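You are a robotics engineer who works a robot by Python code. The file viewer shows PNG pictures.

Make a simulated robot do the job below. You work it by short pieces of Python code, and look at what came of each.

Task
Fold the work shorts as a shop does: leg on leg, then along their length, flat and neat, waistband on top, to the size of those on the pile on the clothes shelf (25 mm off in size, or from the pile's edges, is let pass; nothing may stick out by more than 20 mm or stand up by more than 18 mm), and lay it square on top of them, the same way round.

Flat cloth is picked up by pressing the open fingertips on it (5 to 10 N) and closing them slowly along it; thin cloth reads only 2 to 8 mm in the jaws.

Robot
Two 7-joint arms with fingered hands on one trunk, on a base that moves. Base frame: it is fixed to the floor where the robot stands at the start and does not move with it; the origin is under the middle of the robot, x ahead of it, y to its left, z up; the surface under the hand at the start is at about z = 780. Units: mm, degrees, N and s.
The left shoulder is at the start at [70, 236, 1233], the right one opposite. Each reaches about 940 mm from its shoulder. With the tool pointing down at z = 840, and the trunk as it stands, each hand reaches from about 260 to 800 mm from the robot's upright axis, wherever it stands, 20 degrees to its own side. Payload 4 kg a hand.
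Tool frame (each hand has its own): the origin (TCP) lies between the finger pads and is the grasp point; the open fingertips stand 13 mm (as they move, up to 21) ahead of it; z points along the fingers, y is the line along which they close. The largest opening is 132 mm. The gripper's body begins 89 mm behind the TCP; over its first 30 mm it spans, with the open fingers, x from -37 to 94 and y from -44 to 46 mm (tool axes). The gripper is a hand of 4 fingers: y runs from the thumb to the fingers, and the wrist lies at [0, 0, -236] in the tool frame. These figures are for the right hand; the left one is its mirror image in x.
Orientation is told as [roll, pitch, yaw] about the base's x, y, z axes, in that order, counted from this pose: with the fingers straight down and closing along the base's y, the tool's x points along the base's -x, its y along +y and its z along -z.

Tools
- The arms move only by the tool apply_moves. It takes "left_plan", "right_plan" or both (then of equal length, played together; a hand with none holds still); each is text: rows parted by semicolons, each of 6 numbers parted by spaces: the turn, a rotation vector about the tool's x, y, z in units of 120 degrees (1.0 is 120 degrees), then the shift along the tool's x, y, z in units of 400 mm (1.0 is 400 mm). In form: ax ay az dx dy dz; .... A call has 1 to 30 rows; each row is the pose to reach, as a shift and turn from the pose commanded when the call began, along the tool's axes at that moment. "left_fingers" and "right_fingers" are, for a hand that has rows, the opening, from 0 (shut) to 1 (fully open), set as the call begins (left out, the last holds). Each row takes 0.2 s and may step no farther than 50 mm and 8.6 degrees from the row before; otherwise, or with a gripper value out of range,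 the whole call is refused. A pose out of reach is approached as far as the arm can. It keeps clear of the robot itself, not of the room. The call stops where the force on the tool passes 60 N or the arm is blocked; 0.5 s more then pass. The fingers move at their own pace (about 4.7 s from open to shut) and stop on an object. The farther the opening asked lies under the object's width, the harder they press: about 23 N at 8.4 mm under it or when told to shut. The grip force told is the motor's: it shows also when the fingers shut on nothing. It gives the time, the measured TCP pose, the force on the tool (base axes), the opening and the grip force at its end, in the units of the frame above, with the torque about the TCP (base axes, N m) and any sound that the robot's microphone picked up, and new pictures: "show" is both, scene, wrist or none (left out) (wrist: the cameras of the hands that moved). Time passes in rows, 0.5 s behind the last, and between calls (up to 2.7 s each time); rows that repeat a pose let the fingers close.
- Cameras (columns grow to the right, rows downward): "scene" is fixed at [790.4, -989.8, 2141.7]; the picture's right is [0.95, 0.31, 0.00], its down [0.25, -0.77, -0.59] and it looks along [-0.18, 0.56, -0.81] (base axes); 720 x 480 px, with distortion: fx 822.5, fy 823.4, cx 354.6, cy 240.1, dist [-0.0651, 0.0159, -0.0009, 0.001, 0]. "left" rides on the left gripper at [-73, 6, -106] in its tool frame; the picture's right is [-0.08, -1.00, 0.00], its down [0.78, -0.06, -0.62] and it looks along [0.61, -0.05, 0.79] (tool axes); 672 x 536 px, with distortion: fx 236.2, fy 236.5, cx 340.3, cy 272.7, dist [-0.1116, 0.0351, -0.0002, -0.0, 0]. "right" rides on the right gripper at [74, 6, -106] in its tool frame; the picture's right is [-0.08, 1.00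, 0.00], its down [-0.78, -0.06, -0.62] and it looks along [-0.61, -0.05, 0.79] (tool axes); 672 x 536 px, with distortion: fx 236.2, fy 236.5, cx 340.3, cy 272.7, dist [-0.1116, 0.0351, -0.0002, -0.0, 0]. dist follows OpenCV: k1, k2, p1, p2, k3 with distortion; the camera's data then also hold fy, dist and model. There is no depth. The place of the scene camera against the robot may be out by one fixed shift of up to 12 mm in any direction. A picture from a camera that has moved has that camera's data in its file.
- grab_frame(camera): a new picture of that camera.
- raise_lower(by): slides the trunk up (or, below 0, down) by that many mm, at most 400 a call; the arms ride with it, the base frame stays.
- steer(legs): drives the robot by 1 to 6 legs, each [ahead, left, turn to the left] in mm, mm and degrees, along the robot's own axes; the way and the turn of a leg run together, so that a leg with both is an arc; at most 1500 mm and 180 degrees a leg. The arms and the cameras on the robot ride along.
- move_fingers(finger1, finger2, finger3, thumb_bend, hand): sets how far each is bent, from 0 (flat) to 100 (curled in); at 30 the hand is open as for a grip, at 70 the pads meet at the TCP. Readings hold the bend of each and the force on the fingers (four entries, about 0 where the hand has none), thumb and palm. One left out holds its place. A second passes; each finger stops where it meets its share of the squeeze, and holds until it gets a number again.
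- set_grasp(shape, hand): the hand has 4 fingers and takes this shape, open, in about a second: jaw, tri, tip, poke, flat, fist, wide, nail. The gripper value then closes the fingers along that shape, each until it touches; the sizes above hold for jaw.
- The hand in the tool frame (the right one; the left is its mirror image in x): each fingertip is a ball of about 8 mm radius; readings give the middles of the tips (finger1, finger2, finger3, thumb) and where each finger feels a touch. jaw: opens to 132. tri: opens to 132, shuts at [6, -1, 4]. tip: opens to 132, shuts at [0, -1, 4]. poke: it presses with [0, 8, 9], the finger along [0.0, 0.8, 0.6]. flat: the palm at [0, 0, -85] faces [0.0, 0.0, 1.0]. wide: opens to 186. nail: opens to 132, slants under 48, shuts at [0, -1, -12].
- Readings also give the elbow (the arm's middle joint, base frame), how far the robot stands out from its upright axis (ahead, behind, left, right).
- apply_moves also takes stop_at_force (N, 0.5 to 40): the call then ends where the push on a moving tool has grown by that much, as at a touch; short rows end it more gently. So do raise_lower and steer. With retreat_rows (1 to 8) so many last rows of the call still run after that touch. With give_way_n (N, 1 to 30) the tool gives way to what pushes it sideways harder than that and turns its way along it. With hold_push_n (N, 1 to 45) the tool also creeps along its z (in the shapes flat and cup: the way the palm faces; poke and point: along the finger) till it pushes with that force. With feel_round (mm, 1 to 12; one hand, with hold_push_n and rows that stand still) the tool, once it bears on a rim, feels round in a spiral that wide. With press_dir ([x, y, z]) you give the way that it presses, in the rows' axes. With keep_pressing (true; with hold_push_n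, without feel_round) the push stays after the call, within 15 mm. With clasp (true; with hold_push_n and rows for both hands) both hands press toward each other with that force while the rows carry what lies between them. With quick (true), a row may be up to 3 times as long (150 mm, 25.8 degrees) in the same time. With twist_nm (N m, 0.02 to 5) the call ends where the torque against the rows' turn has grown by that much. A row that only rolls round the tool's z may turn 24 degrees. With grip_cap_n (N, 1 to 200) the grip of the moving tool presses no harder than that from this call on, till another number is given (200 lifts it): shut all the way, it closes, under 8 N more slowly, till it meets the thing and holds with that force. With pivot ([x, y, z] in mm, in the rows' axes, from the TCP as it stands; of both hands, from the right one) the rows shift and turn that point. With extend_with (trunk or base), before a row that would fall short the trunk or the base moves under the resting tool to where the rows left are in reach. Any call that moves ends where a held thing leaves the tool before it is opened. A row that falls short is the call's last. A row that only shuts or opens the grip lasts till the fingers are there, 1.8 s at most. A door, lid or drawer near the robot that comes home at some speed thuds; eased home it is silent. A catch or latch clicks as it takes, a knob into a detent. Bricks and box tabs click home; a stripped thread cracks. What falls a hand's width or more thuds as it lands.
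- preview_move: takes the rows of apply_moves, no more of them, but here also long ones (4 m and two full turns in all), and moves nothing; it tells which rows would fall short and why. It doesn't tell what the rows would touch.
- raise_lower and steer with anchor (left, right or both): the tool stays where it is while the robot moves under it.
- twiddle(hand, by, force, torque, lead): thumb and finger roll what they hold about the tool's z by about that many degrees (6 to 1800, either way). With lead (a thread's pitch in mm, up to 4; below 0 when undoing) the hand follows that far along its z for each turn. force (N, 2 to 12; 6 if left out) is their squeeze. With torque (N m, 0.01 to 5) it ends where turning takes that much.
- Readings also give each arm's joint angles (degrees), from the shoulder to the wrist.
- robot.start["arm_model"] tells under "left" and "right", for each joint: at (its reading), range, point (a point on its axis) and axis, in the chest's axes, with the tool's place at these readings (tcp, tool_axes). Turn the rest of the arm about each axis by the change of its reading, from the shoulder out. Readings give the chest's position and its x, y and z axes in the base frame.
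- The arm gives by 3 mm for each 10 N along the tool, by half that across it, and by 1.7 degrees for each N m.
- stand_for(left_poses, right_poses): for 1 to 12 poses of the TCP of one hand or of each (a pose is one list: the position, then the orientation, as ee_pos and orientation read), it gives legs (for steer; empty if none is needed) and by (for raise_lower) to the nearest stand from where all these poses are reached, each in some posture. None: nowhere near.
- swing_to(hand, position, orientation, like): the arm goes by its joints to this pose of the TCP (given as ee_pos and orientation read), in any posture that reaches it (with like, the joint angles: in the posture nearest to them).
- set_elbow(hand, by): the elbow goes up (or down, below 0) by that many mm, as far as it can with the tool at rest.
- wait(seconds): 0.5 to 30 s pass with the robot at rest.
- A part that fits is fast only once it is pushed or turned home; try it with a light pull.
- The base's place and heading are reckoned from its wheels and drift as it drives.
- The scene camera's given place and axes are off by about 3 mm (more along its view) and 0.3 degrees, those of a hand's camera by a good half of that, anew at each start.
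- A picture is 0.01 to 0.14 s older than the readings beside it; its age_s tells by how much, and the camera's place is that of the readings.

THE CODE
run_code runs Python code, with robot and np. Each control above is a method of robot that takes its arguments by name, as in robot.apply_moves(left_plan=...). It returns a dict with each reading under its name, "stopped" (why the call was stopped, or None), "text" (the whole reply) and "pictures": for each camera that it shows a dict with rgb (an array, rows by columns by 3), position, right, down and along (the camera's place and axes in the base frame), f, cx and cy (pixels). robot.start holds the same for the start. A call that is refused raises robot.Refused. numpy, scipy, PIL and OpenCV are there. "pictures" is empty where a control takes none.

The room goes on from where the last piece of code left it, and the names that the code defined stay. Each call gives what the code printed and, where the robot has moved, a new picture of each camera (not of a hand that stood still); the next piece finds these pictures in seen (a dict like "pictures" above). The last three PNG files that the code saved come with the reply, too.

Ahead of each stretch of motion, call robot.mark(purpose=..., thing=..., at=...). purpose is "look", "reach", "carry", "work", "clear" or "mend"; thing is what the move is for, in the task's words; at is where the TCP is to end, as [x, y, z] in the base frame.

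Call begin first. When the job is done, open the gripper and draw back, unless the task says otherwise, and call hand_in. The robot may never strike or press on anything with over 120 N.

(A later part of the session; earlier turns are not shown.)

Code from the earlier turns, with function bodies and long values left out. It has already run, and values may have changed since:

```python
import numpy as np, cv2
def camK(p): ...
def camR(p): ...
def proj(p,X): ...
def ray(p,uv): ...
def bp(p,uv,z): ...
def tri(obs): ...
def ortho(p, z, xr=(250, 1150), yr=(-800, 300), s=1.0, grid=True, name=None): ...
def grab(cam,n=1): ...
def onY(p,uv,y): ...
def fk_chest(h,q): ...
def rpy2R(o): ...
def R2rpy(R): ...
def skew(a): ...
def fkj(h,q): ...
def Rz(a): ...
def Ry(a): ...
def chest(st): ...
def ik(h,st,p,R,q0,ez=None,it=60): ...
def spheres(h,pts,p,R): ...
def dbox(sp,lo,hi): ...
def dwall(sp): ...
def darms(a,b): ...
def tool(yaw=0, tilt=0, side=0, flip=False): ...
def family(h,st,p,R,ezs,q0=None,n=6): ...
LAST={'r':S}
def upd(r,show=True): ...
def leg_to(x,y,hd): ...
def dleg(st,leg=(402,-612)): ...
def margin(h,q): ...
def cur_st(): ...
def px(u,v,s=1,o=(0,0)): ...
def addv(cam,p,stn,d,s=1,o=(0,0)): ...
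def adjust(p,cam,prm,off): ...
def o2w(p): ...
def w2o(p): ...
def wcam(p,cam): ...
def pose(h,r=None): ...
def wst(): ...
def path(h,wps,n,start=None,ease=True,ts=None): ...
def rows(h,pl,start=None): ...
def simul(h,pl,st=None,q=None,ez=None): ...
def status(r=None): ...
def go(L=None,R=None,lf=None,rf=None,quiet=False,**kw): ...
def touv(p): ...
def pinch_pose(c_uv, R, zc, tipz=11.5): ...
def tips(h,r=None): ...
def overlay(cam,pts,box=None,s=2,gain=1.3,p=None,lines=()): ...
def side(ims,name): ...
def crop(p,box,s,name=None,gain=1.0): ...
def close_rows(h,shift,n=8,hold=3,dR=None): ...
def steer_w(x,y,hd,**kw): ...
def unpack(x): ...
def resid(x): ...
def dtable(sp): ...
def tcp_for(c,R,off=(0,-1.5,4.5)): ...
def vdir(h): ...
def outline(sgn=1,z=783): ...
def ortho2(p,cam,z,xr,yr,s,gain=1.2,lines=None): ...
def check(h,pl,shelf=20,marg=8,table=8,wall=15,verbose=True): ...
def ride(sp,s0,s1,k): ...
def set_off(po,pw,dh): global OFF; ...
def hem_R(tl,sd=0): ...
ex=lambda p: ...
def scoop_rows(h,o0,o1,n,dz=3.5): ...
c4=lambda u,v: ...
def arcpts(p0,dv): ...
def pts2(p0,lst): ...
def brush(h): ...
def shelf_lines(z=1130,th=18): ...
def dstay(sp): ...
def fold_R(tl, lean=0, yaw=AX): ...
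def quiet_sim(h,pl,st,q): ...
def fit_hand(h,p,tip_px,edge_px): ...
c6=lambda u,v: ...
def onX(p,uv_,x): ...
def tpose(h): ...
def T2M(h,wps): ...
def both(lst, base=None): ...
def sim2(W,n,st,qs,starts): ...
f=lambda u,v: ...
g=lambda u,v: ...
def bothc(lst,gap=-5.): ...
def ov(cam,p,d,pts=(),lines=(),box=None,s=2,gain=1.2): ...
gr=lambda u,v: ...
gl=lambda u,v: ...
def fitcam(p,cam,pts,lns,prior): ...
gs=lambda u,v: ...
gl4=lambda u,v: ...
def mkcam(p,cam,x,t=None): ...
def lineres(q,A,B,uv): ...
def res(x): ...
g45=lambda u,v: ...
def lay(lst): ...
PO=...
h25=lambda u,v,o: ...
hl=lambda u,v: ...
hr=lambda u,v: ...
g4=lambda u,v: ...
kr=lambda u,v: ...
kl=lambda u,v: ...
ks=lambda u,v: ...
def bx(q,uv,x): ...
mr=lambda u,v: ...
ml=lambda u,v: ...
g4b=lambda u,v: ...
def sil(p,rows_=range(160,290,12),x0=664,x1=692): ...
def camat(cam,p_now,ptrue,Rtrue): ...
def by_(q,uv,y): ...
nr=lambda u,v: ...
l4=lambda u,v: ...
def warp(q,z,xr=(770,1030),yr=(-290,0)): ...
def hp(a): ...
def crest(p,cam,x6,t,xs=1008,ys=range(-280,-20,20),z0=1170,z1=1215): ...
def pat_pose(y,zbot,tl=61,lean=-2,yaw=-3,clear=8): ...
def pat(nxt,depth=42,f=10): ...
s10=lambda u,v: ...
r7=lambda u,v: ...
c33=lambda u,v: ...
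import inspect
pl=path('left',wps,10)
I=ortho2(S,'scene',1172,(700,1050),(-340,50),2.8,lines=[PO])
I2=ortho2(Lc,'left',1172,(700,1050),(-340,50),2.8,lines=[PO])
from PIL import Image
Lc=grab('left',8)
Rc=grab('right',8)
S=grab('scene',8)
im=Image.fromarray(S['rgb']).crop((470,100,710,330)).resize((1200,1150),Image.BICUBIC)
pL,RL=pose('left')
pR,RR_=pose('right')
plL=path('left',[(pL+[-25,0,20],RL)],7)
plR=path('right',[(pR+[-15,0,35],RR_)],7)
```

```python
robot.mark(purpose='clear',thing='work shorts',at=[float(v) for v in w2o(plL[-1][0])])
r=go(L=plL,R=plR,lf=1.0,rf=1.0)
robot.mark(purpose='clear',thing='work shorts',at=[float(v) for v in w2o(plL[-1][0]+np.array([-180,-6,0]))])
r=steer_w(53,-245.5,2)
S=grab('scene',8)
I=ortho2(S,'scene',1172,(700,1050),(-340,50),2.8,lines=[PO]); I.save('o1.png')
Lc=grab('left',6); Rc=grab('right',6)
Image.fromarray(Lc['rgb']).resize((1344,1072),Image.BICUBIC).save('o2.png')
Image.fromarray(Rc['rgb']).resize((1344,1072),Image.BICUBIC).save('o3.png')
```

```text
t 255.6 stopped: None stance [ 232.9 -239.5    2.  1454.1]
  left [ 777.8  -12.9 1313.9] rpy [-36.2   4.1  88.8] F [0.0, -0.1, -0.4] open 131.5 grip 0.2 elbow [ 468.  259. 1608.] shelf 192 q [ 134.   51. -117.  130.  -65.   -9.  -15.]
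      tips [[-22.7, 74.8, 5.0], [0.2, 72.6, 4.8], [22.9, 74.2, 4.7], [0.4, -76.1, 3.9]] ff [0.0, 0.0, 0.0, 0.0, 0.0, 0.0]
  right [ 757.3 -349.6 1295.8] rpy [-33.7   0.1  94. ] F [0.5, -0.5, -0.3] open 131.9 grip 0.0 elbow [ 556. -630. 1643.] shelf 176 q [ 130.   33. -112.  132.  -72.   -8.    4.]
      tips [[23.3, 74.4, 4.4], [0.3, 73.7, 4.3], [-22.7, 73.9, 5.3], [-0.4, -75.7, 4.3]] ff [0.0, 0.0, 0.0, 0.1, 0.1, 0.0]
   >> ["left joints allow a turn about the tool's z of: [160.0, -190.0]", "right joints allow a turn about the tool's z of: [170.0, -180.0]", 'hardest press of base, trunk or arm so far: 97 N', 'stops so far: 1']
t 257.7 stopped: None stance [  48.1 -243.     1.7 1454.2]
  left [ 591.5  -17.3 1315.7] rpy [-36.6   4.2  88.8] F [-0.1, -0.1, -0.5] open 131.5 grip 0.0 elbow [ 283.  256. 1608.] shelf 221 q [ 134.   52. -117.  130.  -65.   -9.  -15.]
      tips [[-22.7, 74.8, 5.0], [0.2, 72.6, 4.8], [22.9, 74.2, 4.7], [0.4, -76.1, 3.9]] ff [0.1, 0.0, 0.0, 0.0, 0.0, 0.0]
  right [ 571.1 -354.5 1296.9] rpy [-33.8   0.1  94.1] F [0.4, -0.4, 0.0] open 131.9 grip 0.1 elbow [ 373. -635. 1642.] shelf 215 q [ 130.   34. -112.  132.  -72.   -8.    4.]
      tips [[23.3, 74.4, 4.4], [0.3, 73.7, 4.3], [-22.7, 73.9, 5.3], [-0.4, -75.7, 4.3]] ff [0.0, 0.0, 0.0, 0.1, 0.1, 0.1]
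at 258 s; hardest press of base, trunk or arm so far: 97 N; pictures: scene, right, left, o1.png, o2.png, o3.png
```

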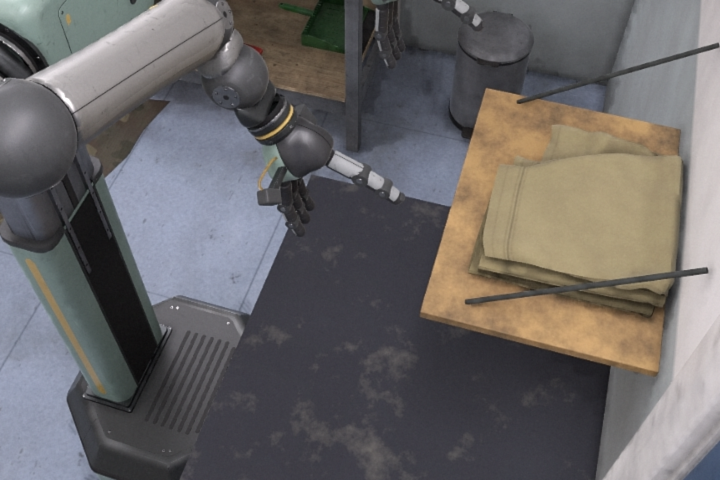

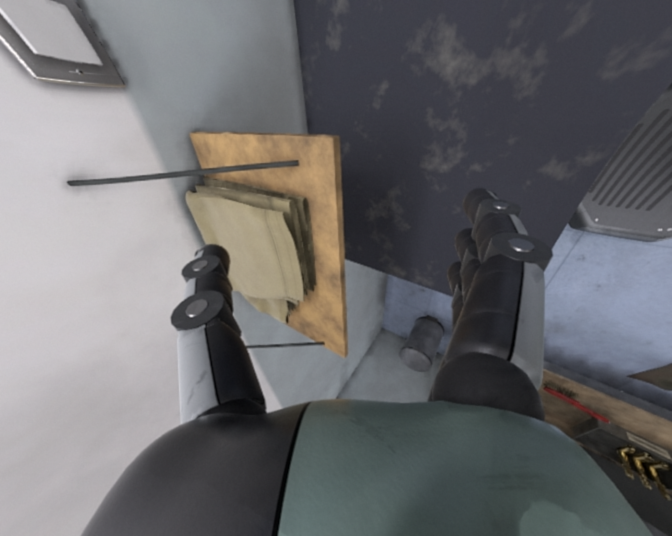

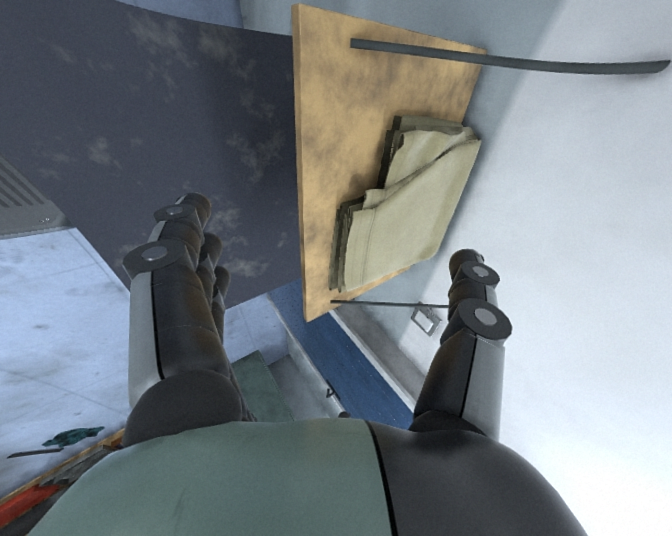

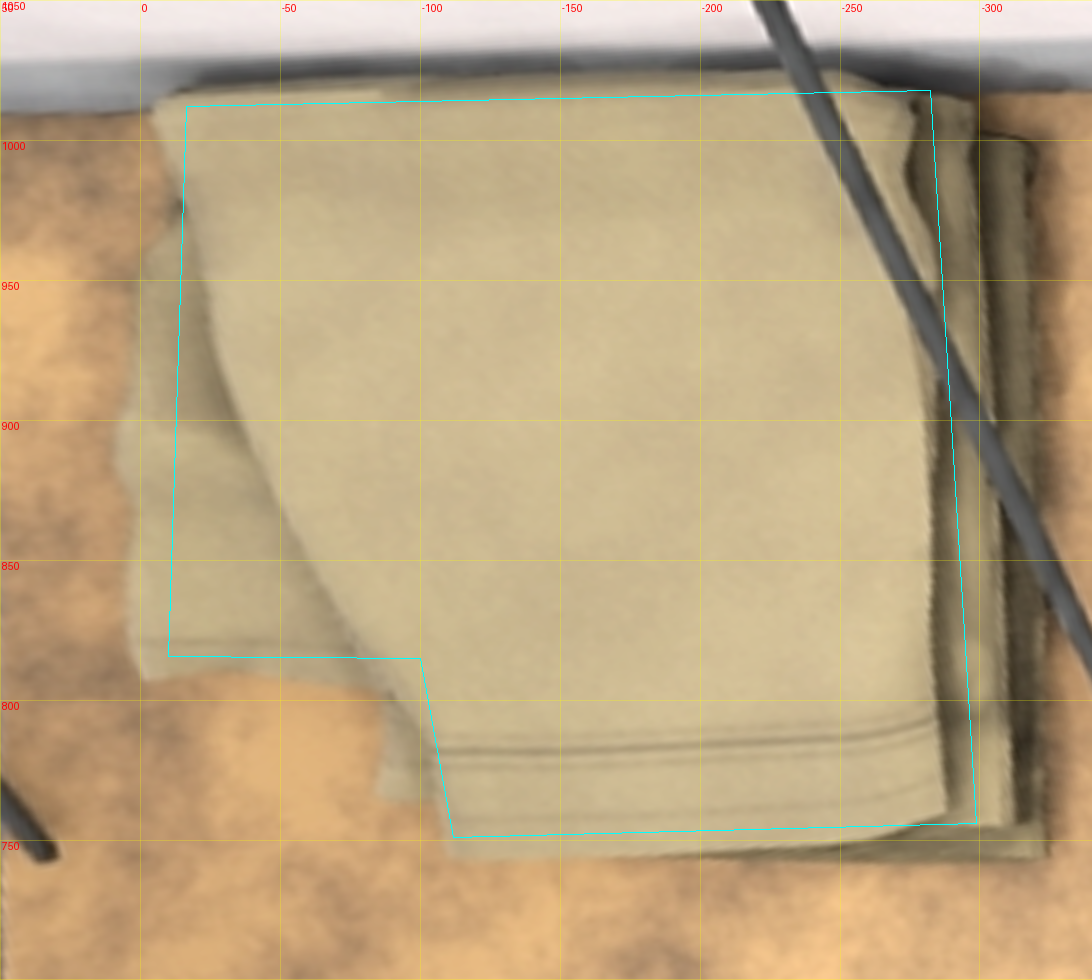

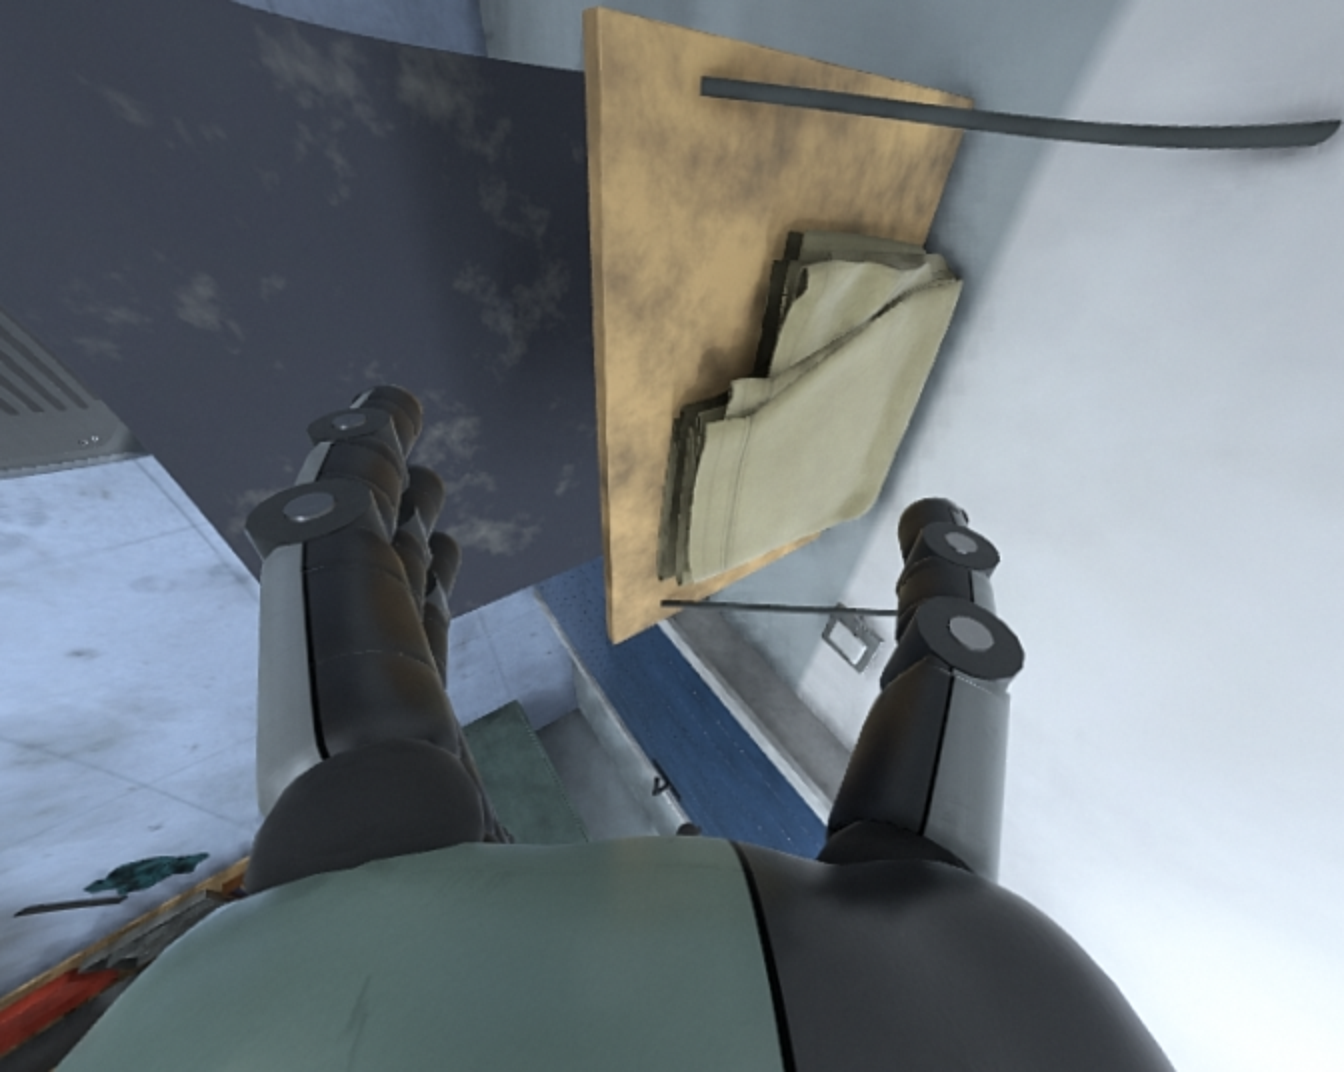

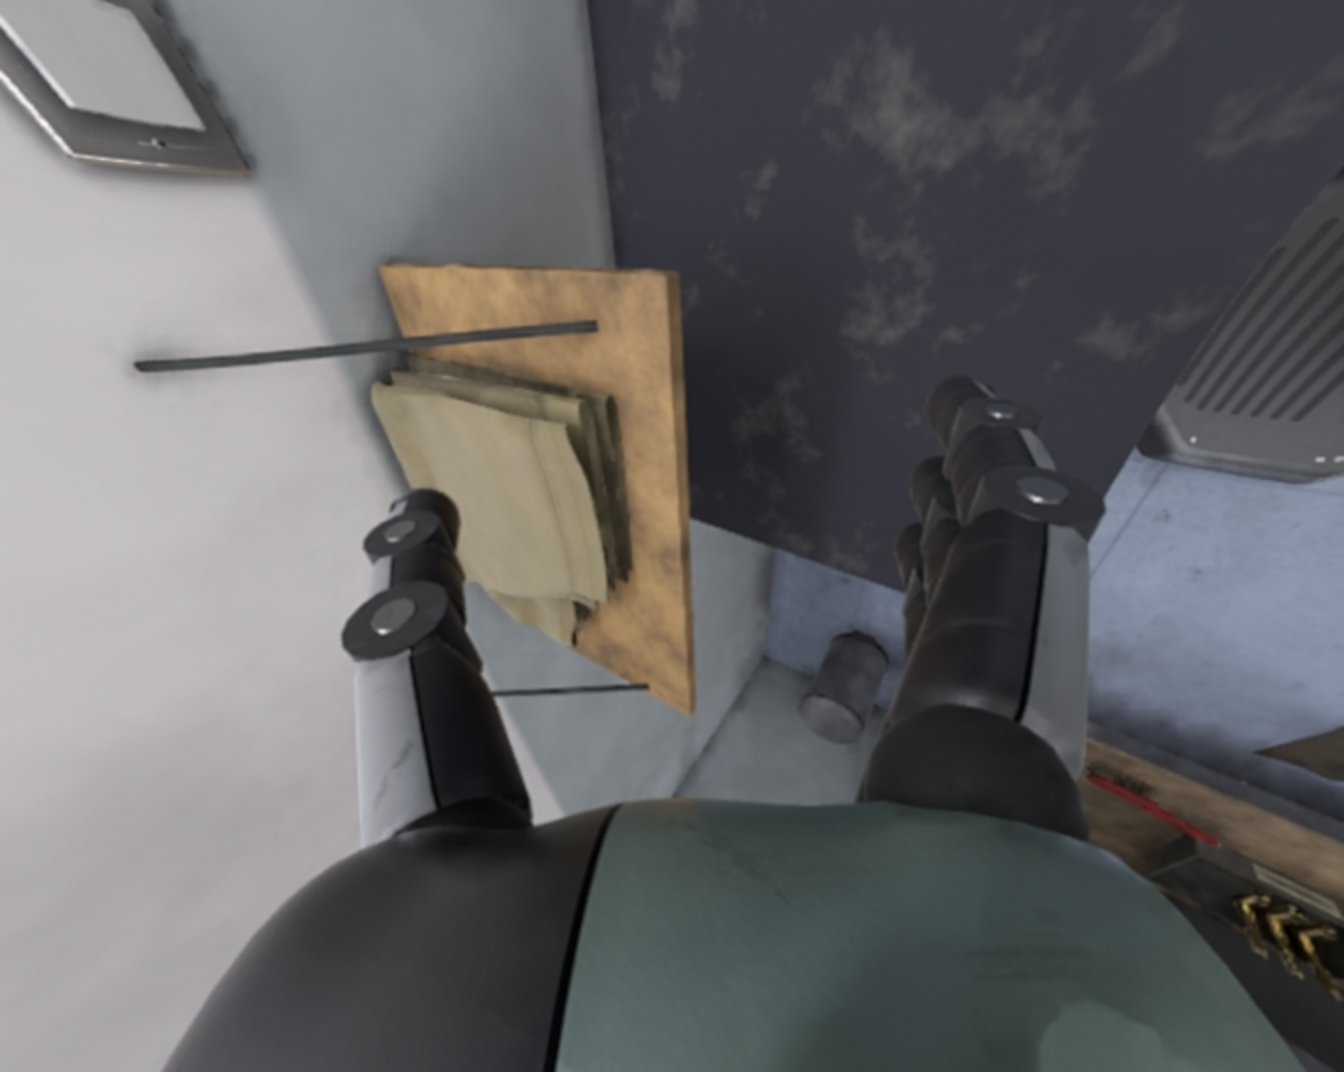

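```python
Lc=grab('left',10); Rc=grab('right',10); S=grab('scene',10)
Image.fromarray(Rc['rgb']).crop((175,165,335,335)).resize((1120,1190),Image.BICUBIC).save('o1.png')
Image.fromarray(Lc['rgb']).crop((315,105,495,305)).resize((1080,1200),Image.BICUBIC).save('o2.png')
Image.fromarray(S['rgb']).crop((455,215,555,305)).resize((1100,990),Image.BICUBIC).save('o3.png')
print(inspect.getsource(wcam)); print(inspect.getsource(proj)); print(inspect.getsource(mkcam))
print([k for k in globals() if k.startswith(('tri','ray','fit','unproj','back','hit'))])
```

```text
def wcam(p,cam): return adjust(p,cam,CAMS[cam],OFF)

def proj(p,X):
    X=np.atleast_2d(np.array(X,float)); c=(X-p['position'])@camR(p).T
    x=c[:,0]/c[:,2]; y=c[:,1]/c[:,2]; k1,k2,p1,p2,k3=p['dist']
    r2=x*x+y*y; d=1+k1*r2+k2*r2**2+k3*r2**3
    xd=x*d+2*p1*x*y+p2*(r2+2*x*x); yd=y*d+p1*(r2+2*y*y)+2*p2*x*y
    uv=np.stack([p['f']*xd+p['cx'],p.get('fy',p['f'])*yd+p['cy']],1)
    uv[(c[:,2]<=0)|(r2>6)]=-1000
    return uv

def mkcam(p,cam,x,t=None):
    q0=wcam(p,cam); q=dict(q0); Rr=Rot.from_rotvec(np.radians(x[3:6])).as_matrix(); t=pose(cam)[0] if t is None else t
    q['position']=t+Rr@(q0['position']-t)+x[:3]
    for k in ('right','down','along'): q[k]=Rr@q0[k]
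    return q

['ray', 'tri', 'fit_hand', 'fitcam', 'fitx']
at 258 s; hardest press of base, trunk or arm so far: 97 N; pictures: o1.png, o2.png, o3.png
```

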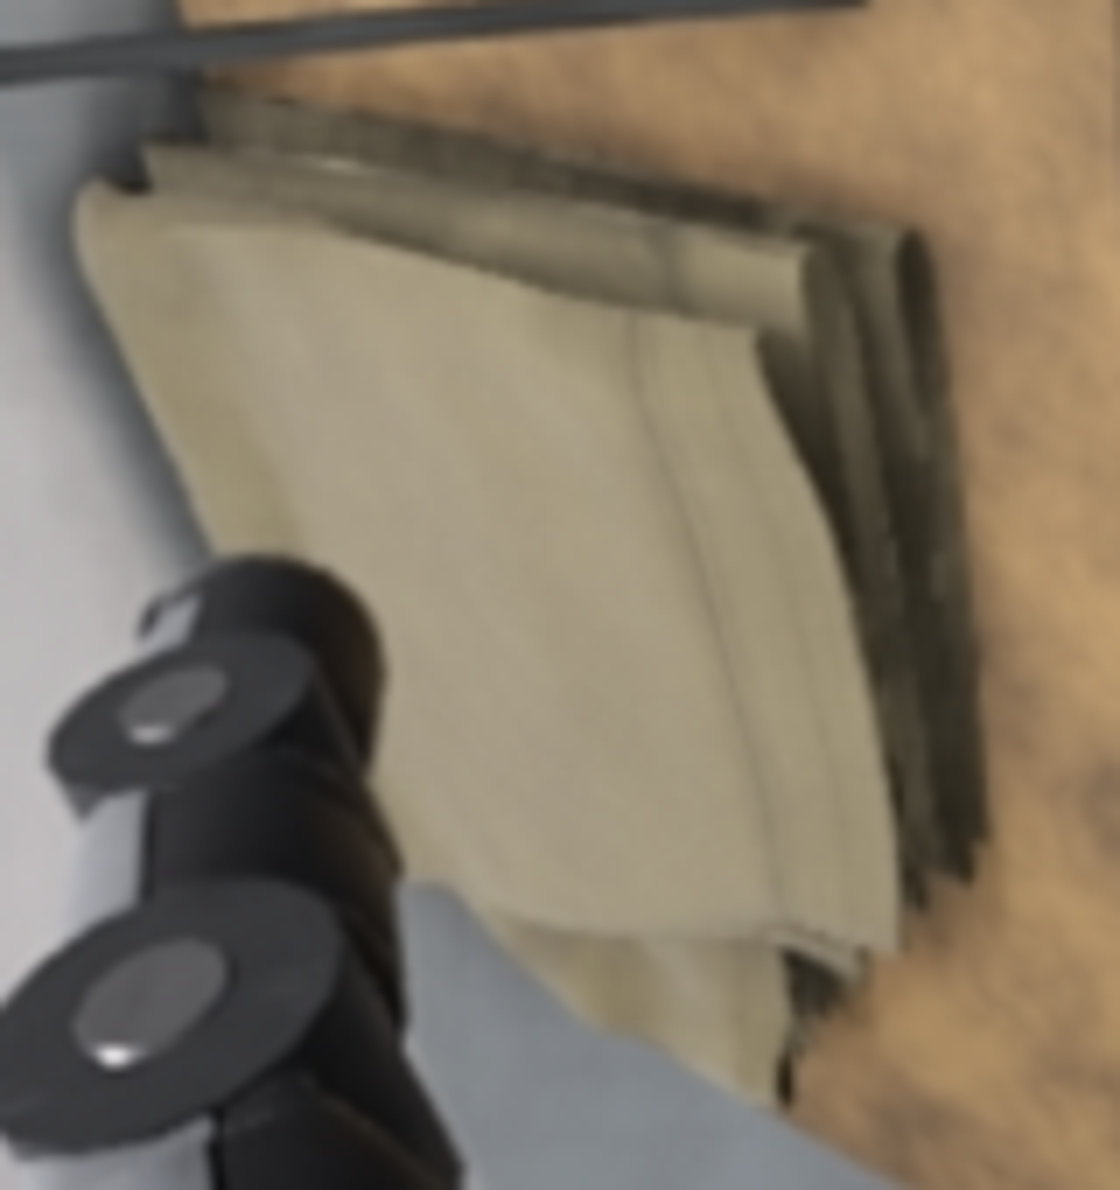

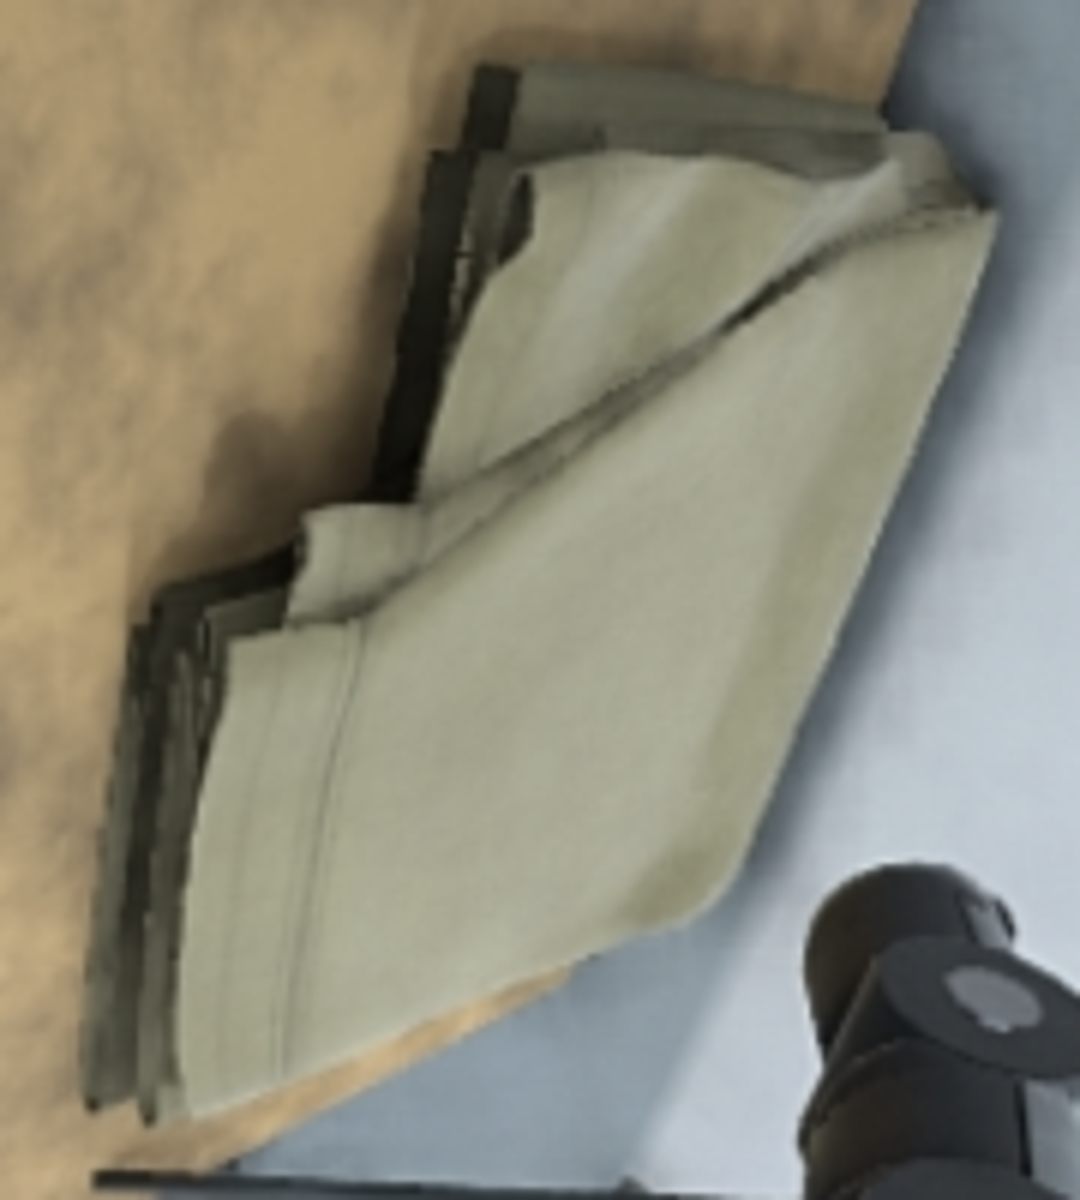

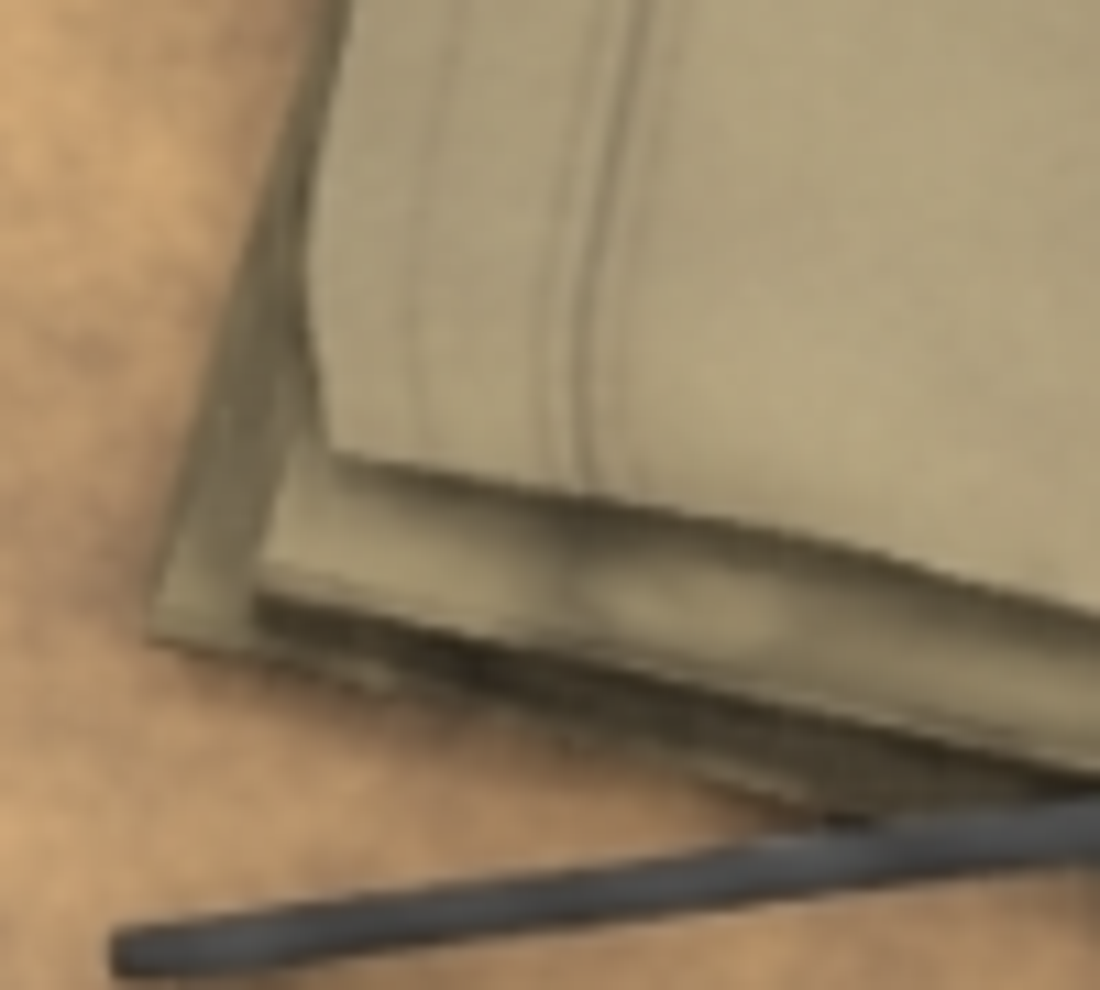

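```python
from scipy.optimize import least_squares
qs=wcam(S,'scene'); qr=wcam(Rc,'right'); ql=wcam(Lc,'left')
def tr(obs,X0):
    f=lambda X: np.concatenate([(proj(q,X)[0]-(np.array(uv)-0.5))*(np.linalg.norm(X-q['position'])/q['f']) for q,uv in obs])
    s=least_squares(f,np.array(X0,float)); return s.x.round(1),np.abs(s.fun).max().round(1)
# re-anchor the hand cameras by a shift, on the shelf's front corners seen by the scene camera
def onz(q,uv,z):
    s=least_squares(lambda a: proj(q,[a[0],a[1],z])[0]-(np.array(uv)-0.5),[800,-150.]); return np.r_[s.x,z]
A=onz(qs,(420.5,312),1130); B=onz(qs,(486.5,89),1130); print(A,B)
print('pred right',proj(qr,[A,B]).round(1),'pred left',proj(ql,[A,B]).round(1))
print('pile corner',tr([(qs,(478.2,267.7)),(qr,(290,200))],(757,-299,1160)))
print('bottom corner',tr([(qs,(468.6,272.5)),(qr,(303.5,198))],(750,-299,1145)))
print('waist right',tr([(qs,(485.2,256.1)),(qr,(282.9,212.1))],(757,-290,1175)))
print('waist left',tr([(qs,(499.8,164.6)),(qr,(175+897/7,165+950/7))],(745,-110,1175)))
print('waist left (L)',tr([(qs,(499.8,164.6)),(ql,(315+232/6,105+640/6))],(745,-110,1175)))
print('low waist (L)',tr([(qs,(516.6,156)),(ql,(315+304/6,105+514/6))],(765,-85,1175)))
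print('hem corner (L)',tr([(qs,(552,125)),(ql,(315+530/6,105+172/6))],(805,0,1170)))
print('fold corner (L)',tr([(qs,(680,155.6)),(ql,(315+997/6,105+212/6))],(1010,-10,1180)))
print('wave (L)',tr([(qs,(603,132)),(ql,(315+715/6,105+157/6))],(890,0,1180)))
```

```text
[ 692.5 -381.3 1130. ] [ 683.2   92.4 1130. ]
pred right [[331.6 134. ]
 [343.2 355.2]] pred left [[311.3 324.8]
 [315.1  29.5]]
pile corner (array([ 754.6, -295.8, 1152.6]), np.float64(1.2))
bottom corner (array([ 742.6, -295.9, 1136.1]), np.float64(2.0))
waist right (array([ 760.1, -281.1, 1165. ]), np.float64(1.6))
waist left (array([ 743.4, -109.4, 1171.8]), np.float64(1.3))
waist left (L) (array([ 742.2,  -99.7, 1158.1]), np.float64(1.3))
low waist (L) (array([ 763.3,  -71.5, 1154.9]), np.float64(2.1))
hem corner (L) (array([ 806.2,    6.3, 1162.9]), np.float64(1.4))
fold corner (L) (array([1013.1,   -3.2, 1174. ]), np.float64(1.2))
wave (L) (array([ 885.1,   10.4, 1161.4]), np.float64(6.9))
at 258 s; hardest press of base, trunk or arm so far: 97 N; pictures: none, as the robot has not moved
```

Request:
hand_in()

```text
Handed in.
```

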